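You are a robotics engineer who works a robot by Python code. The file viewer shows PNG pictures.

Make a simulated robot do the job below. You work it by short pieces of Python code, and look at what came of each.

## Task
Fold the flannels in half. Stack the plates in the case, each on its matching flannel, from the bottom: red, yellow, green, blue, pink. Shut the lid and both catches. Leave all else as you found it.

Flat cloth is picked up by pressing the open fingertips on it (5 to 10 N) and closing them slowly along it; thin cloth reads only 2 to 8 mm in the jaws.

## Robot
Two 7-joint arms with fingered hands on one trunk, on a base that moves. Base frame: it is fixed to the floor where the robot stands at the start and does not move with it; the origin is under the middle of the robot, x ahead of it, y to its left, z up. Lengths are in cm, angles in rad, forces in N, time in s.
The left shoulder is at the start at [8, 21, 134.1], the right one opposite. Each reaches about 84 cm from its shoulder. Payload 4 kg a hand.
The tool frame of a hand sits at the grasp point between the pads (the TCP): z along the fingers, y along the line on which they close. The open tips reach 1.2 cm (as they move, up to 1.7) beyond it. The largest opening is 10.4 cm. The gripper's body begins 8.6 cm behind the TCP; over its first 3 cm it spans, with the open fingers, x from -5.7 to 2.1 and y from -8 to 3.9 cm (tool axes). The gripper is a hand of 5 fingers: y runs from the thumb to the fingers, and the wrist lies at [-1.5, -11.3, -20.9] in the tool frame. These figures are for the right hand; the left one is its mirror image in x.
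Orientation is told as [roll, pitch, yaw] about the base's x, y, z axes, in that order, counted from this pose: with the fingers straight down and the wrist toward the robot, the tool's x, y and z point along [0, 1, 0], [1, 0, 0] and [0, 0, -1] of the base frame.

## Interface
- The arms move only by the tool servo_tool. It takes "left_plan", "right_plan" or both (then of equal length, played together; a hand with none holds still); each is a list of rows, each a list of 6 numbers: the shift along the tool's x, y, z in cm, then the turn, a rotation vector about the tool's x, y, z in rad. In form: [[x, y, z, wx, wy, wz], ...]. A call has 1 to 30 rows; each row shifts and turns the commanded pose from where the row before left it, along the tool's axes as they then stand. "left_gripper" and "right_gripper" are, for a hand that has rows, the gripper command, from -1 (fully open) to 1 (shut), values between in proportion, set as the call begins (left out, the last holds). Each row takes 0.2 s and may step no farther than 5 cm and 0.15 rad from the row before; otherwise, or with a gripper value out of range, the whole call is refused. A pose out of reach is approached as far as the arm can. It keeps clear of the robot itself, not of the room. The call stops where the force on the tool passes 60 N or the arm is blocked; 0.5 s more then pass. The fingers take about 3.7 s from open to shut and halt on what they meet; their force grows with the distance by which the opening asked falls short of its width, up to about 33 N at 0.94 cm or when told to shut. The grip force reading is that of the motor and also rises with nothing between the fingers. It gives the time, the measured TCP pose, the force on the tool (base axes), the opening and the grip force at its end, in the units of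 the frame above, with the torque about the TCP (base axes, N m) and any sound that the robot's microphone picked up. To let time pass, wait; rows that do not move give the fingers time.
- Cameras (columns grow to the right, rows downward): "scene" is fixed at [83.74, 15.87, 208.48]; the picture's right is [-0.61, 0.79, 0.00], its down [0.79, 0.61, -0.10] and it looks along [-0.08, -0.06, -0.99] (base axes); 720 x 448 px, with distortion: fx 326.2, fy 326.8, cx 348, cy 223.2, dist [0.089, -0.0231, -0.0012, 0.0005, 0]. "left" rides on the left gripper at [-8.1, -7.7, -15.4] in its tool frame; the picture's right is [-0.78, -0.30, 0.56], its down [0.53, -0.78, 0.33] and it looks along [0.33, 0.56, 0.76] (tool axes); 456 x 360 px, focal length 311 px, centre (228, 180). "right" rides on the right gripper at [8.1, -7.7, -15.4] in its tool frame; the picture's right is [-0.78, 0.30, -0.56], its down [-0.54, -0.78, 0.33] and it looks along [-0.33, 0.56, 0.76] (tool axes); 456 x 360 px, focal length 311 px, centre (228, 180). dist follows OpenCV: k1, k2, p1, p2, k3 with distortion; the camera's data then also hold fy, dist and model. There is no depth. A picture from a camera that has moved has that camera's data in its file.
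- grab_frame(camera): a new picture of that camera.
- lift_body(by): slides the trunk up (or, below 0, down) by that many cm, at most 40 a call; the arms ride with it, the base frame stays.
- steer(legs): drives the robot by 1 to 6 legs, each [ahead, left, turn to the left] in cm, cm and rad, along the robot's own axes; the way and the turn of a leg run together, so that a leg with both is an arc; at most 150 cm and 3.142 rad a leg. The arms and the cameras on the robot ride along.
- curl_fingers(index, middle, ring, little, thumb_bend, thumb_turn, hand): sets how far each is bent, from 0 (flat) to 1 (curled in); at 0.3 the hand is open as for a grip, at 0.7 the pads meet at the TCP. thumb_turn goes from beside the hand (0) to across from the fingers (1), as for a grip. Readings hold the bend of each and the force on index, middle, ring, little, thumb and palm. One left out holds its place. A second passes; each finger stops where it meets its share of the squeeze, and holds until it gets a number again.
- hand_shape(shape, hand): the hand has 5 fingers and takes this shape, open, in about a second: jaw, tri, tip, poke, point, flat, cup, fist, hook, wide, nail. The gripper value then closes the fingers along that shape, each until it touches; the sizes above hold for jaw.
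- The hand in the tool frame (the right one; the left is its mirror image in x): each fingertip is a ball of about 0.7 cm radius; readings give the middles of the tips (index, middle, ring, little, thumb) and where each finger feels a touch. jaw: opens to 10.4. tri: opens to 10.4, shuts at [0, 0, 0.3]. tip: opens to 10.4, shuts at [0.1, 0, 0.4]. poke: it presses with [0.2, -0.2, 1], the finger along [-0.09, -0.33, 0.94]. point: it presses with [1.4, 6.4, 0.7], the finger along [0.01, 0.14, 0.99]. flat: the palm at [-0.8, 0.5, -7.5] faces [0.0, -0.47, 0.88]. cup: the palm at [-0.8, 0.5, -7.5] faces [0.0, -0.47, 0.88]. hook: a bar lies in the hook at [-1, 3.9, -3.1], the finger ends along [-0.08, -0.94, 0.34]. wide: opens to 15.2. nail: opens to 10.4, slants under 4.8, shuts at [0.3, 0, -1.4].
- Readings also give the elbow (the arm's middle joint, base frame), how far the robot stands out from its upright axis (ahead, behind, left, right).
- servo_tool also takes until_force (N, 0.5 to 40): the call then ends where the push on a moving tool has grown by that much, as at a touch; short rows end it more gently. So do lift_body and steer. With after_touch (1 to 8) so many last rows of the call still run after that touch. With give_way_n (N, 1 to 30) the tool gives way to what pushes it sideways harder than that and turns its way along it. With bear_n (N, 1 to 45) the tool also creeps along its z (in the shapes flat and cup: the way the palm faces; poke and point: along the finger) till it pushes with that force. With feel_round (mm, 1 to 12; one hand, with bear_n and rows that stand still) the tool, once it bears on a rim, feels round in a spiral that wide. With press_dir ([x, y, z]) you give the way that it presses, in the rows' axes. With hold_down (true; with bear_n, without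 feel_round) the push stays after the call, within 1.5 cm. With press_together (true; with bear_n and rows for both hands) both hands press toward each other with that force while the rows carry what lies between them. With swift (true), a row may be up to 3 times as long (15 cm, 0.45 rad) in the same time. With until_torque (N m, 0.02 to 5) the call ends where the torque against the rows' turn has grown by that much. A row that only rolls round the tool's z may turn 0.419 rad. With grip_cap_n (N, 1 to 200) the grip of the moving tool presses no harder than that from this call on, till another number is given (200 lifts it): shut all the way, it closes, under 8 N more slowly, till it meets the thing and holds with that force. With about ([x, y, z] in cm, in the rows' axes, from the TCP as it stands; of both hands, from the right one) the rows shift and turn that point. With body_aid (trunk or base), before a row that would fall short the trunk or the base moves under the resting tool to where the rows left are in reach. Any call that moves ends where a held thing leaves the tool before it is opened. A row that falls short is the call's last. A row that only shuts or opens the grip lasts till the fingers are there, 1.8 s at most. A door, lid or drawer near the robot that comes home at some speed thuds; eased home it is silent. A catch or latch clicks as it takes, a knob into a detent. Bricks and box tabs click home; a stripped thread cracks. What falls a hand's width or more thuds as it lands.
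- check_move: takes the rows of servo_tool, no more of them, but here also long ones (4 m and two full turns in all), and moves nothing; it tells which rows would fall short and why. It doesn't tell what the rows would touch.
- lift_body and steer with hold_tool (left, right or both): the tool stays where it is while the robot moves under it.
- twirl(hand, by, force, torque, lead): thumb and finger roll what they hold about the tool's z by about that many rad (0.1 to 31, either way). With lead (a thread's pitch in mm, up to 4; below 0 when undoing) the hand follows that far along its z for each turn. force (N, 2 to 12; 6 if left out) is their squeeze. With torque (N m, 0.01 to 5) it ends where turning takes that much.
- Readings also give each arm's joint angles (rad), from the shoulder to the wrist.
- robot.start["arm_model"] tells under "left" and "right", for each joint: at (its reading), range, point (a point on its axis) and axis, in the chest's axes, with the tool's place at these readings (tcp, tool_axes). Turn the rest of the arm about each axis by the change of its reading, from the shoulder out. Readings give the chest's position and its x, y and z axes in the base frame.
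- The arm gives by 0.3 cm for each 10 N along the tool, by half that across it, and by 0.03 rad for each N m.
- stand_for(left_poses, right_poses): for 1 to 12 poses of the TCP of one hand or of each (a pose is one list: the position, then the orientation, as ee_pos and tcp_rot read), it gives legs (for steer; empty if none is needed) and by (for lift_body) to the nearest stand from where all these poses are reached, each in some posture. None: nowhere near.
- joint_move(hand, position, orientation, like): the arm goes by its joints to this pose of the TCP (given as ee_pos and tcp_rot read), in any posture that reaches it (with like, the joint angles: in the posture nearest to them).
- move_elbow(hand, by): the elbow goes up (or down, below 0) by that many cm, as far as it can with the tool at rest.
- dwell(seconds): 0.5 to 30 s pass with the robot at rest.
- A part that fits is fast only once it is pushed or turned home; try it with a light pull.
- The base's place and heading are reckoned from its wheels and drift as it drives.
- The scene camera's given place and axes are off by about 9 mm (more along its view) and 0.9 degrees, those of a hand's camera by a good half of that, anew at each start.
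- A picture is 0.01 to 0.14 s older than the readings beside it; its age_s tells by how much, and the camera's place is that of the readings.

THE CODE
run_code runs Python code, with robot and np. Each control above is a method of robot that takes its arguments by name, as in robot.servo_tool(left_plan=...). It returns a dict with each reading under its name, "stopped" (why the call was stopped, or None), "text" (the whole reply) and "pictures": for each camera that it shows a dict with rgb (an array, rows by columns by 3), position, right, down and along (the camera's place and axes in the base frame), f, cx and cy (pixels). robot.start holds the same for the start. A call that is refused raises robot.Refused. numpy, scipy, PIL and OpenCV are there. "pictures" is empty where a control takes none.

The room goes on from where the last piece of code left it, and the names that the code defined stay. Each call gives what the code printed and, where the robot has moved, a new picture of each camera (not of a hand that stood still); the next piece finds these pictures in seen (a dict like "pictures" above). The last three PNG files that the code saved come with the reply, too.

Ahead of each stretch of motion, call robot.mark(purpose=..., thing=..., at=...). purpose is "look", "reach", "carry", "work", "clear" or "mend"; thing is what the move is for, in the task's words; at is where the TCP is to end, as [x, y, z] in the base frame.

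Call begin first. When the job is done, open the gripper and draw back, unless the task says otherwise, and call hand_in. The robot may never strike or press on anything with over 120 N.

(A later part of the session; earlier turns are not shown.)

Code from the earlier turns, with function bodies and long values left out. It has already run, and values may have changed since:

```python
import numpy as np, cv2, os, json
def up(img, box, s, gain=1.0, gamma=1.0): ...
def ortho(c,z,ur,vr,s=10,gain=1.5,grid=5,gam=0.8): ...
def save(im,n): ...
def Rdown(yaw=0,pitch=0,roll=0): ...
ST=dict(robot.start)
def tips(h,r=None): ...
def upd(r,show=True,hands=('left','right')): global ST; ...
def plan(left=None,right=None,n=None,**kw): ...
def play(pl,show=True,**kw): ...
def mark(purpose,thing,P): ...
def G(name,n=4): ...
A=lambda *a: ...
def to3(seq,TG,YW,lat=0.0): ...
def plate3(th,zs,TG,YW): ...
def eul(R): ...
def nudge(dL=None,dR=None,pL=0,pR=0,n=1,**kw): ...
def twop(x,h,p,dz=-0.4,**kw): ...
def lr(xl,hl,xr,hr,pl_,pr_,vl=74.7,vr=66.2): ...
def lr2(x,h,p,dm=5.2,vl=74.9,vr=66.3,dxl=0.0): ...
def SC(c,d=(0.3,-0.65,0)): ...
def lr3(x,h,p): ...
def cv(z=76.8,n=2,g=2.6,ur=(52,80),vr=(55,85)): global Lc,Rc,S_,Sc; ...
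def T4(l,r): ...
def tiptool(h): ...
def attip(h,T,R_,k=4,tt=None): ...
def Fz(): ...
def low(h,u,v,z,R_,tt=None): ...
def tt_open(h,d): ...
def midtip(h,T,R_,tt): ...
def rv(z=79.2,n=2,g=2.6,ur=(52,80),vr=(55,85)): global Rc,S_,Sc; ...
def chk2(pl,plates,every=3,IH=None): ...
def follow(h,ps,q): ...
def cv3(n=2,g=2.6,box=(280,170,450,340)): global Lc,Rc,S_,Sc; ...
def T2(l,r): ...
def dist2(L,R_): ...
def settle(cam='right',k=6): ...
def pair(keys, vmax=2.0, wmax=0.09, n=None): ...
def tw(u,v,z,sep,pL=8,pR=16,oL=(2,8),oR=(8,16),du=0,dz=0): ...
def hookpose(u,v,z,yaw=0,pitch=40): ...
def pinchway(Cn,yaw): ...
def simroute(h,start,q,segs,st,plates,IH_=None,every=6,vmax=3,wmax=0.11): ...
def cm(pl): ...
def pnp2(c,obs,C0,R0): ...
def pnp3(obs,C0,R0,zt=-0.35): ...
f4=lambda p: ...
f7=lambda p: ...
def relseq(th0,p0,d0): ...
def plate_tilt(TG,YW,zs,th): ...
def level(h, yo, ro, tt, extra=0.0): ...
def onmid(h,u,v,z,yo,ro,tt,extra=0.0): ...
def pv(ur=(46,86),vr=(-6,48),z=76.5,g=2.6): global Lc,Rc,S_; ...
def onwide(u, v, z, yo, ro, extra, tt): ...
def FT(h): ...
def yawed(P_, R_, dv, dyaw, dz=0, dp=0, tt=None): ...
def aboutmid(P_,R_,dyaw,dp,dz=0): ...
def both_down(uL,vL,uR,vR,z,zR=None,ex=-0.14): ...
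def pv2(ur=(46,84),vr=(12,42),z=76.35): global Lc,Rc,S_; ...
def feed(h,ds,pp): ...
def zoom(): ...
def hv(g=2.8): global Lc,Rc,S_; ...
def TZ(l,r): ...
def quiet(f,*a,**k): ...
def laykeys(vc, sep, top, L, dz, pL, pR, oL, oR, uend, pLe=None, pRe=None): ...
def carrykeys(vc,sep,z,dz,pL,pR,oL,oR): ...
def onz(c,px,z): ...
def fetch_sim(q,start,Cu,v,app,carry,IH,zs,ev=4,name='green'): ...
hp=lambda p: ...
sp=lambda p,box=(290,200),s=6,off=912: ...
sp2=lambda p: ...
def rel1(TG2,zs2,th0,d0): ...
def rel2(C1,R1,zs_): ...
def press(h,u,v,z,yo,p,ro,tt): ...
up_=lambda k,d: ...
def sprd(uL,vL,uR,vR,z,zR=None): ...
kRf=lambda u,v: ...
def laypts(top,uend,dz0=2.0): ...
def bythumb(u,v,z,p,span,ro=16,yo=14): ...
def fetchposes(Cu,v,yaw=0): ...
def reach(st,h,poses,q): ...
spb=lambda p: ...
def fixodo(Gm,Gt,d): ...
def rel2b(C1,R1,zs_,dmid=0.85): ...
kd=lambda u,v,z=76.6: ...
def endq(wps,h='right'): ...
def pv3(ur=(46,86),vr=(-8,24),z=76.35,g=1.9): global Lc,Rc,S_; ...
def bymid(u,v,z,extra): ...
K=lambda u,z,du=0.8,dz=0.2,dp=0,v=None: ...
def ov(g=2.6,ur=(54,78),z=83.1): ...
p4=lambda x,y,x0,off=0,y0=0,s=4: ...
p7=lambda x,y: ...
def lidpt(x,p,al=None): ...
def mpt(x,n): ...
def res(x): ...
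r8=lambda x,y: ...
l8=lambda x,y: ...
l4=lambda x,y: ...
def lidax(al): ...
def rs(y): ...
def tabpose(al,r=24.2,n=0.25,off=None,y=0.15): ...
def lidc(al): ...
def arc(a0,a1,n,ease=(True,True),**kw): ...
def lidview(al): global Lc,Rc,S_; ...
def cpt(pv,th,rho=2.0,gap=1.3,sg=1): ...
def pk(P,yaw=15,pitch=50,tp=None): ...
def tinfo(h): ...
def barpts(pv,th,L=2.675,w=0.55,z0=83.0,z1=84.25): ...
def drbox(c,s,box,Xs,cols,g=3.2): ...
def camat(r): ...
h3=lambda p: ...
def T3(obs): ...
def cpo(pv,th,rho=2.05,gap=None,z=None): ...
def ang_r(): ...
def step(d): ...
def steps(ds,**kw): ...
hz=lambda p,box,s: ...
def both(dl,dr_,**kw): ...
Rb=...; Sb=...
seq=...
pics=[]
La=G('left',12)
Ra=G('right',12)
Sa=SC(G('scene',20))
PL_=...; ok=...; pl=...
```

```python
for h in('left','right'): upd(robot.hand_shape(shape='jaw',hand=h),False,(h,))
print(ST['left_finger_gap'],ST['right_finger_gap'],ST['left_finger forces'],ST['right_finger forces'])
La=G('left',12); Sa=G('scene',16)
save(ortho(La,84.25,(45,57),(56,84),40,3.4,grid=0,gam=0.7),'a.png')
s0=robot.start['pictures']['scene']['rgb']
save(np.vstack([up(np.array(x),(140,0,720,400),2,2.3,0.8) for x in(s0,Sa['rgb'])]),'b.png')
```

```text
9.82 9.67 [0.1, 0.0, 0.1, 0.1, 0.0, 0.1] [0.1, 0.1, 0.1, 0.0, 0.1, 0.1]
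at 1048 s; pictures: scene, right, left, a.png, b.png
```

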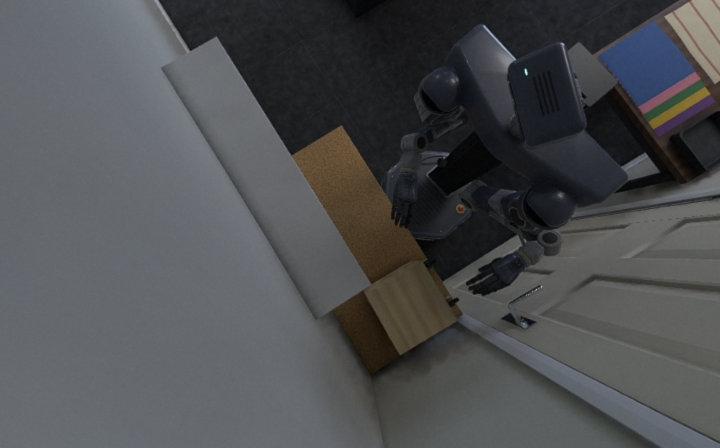

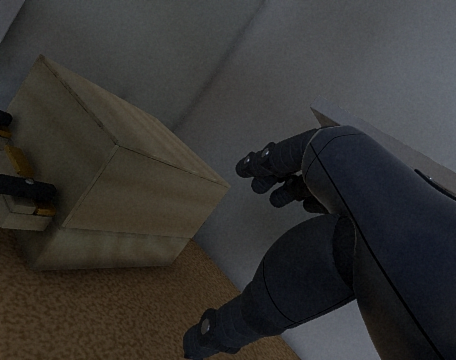

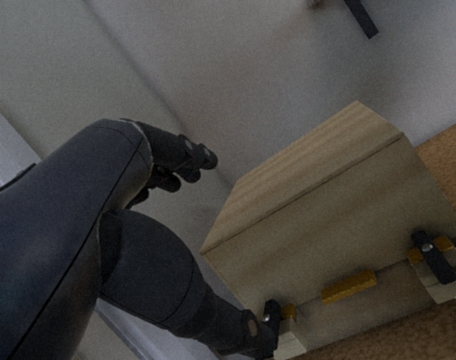

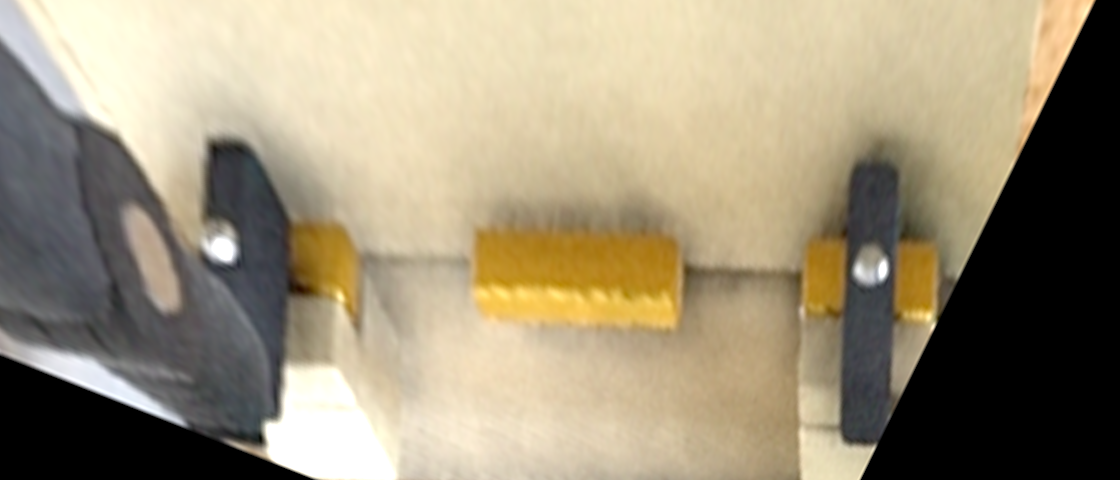

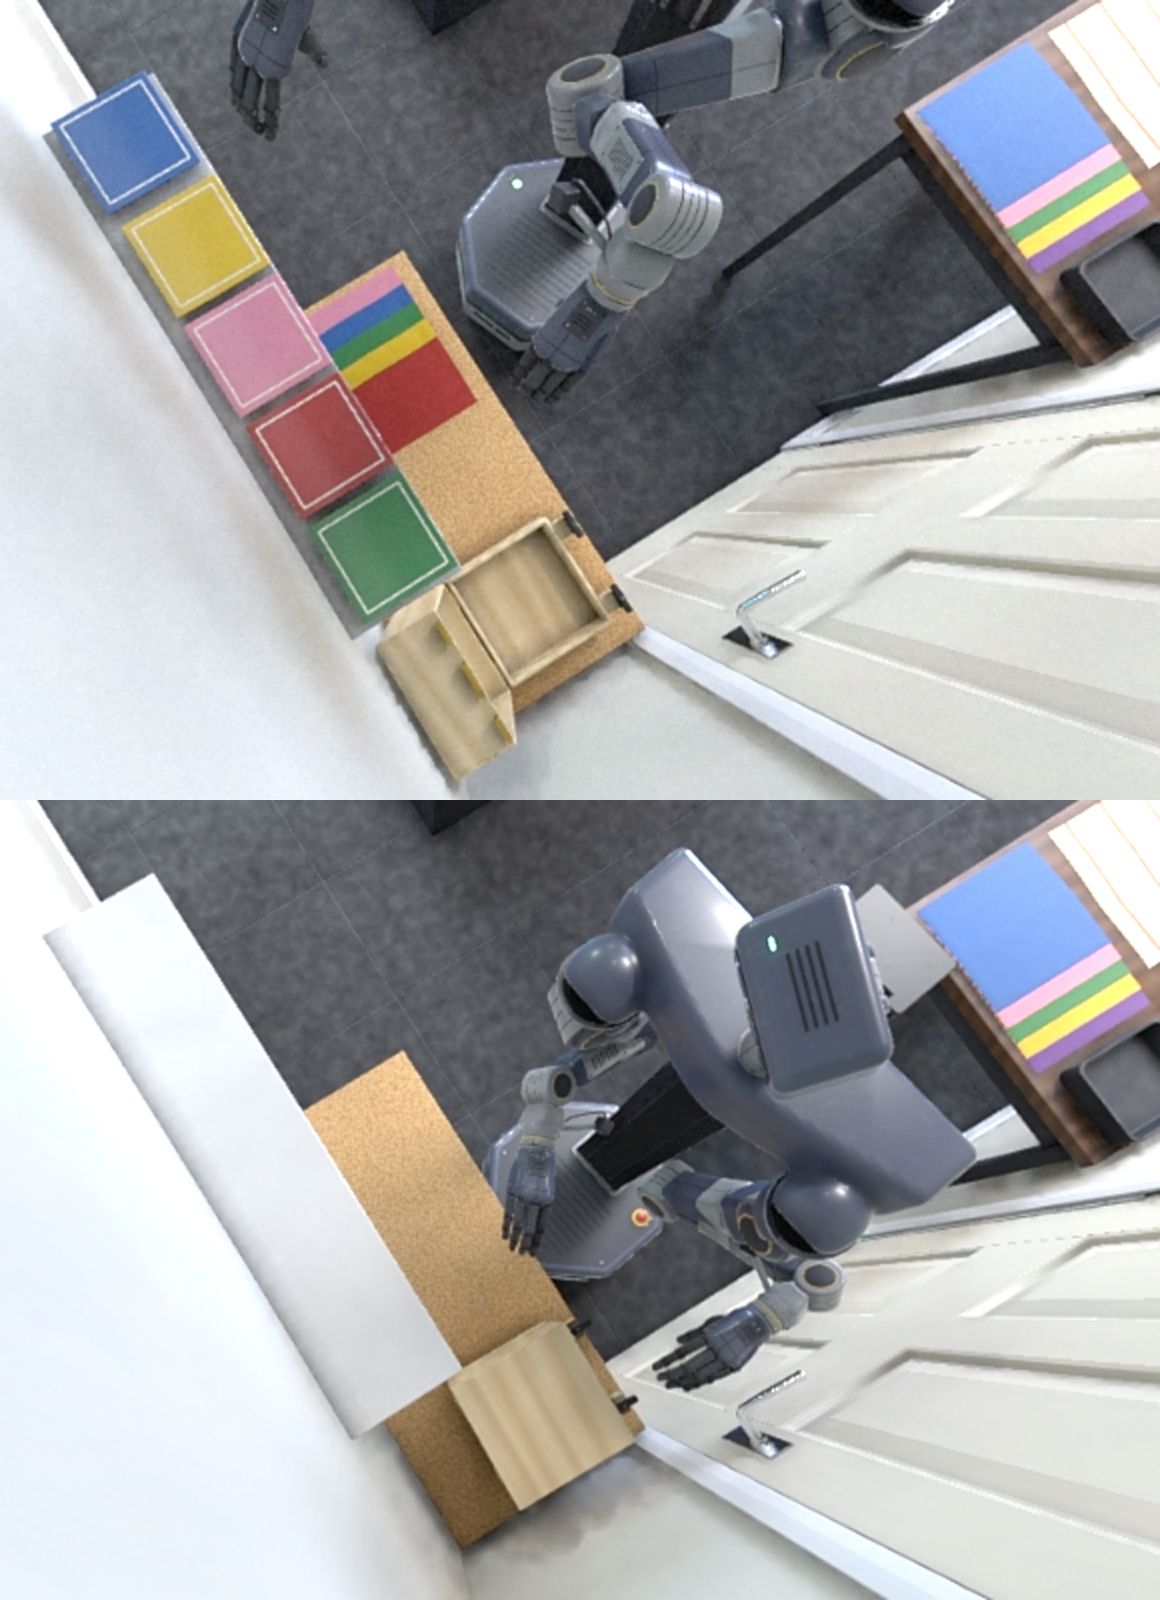

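Request:
hand_in()

```text
Handed in.
```

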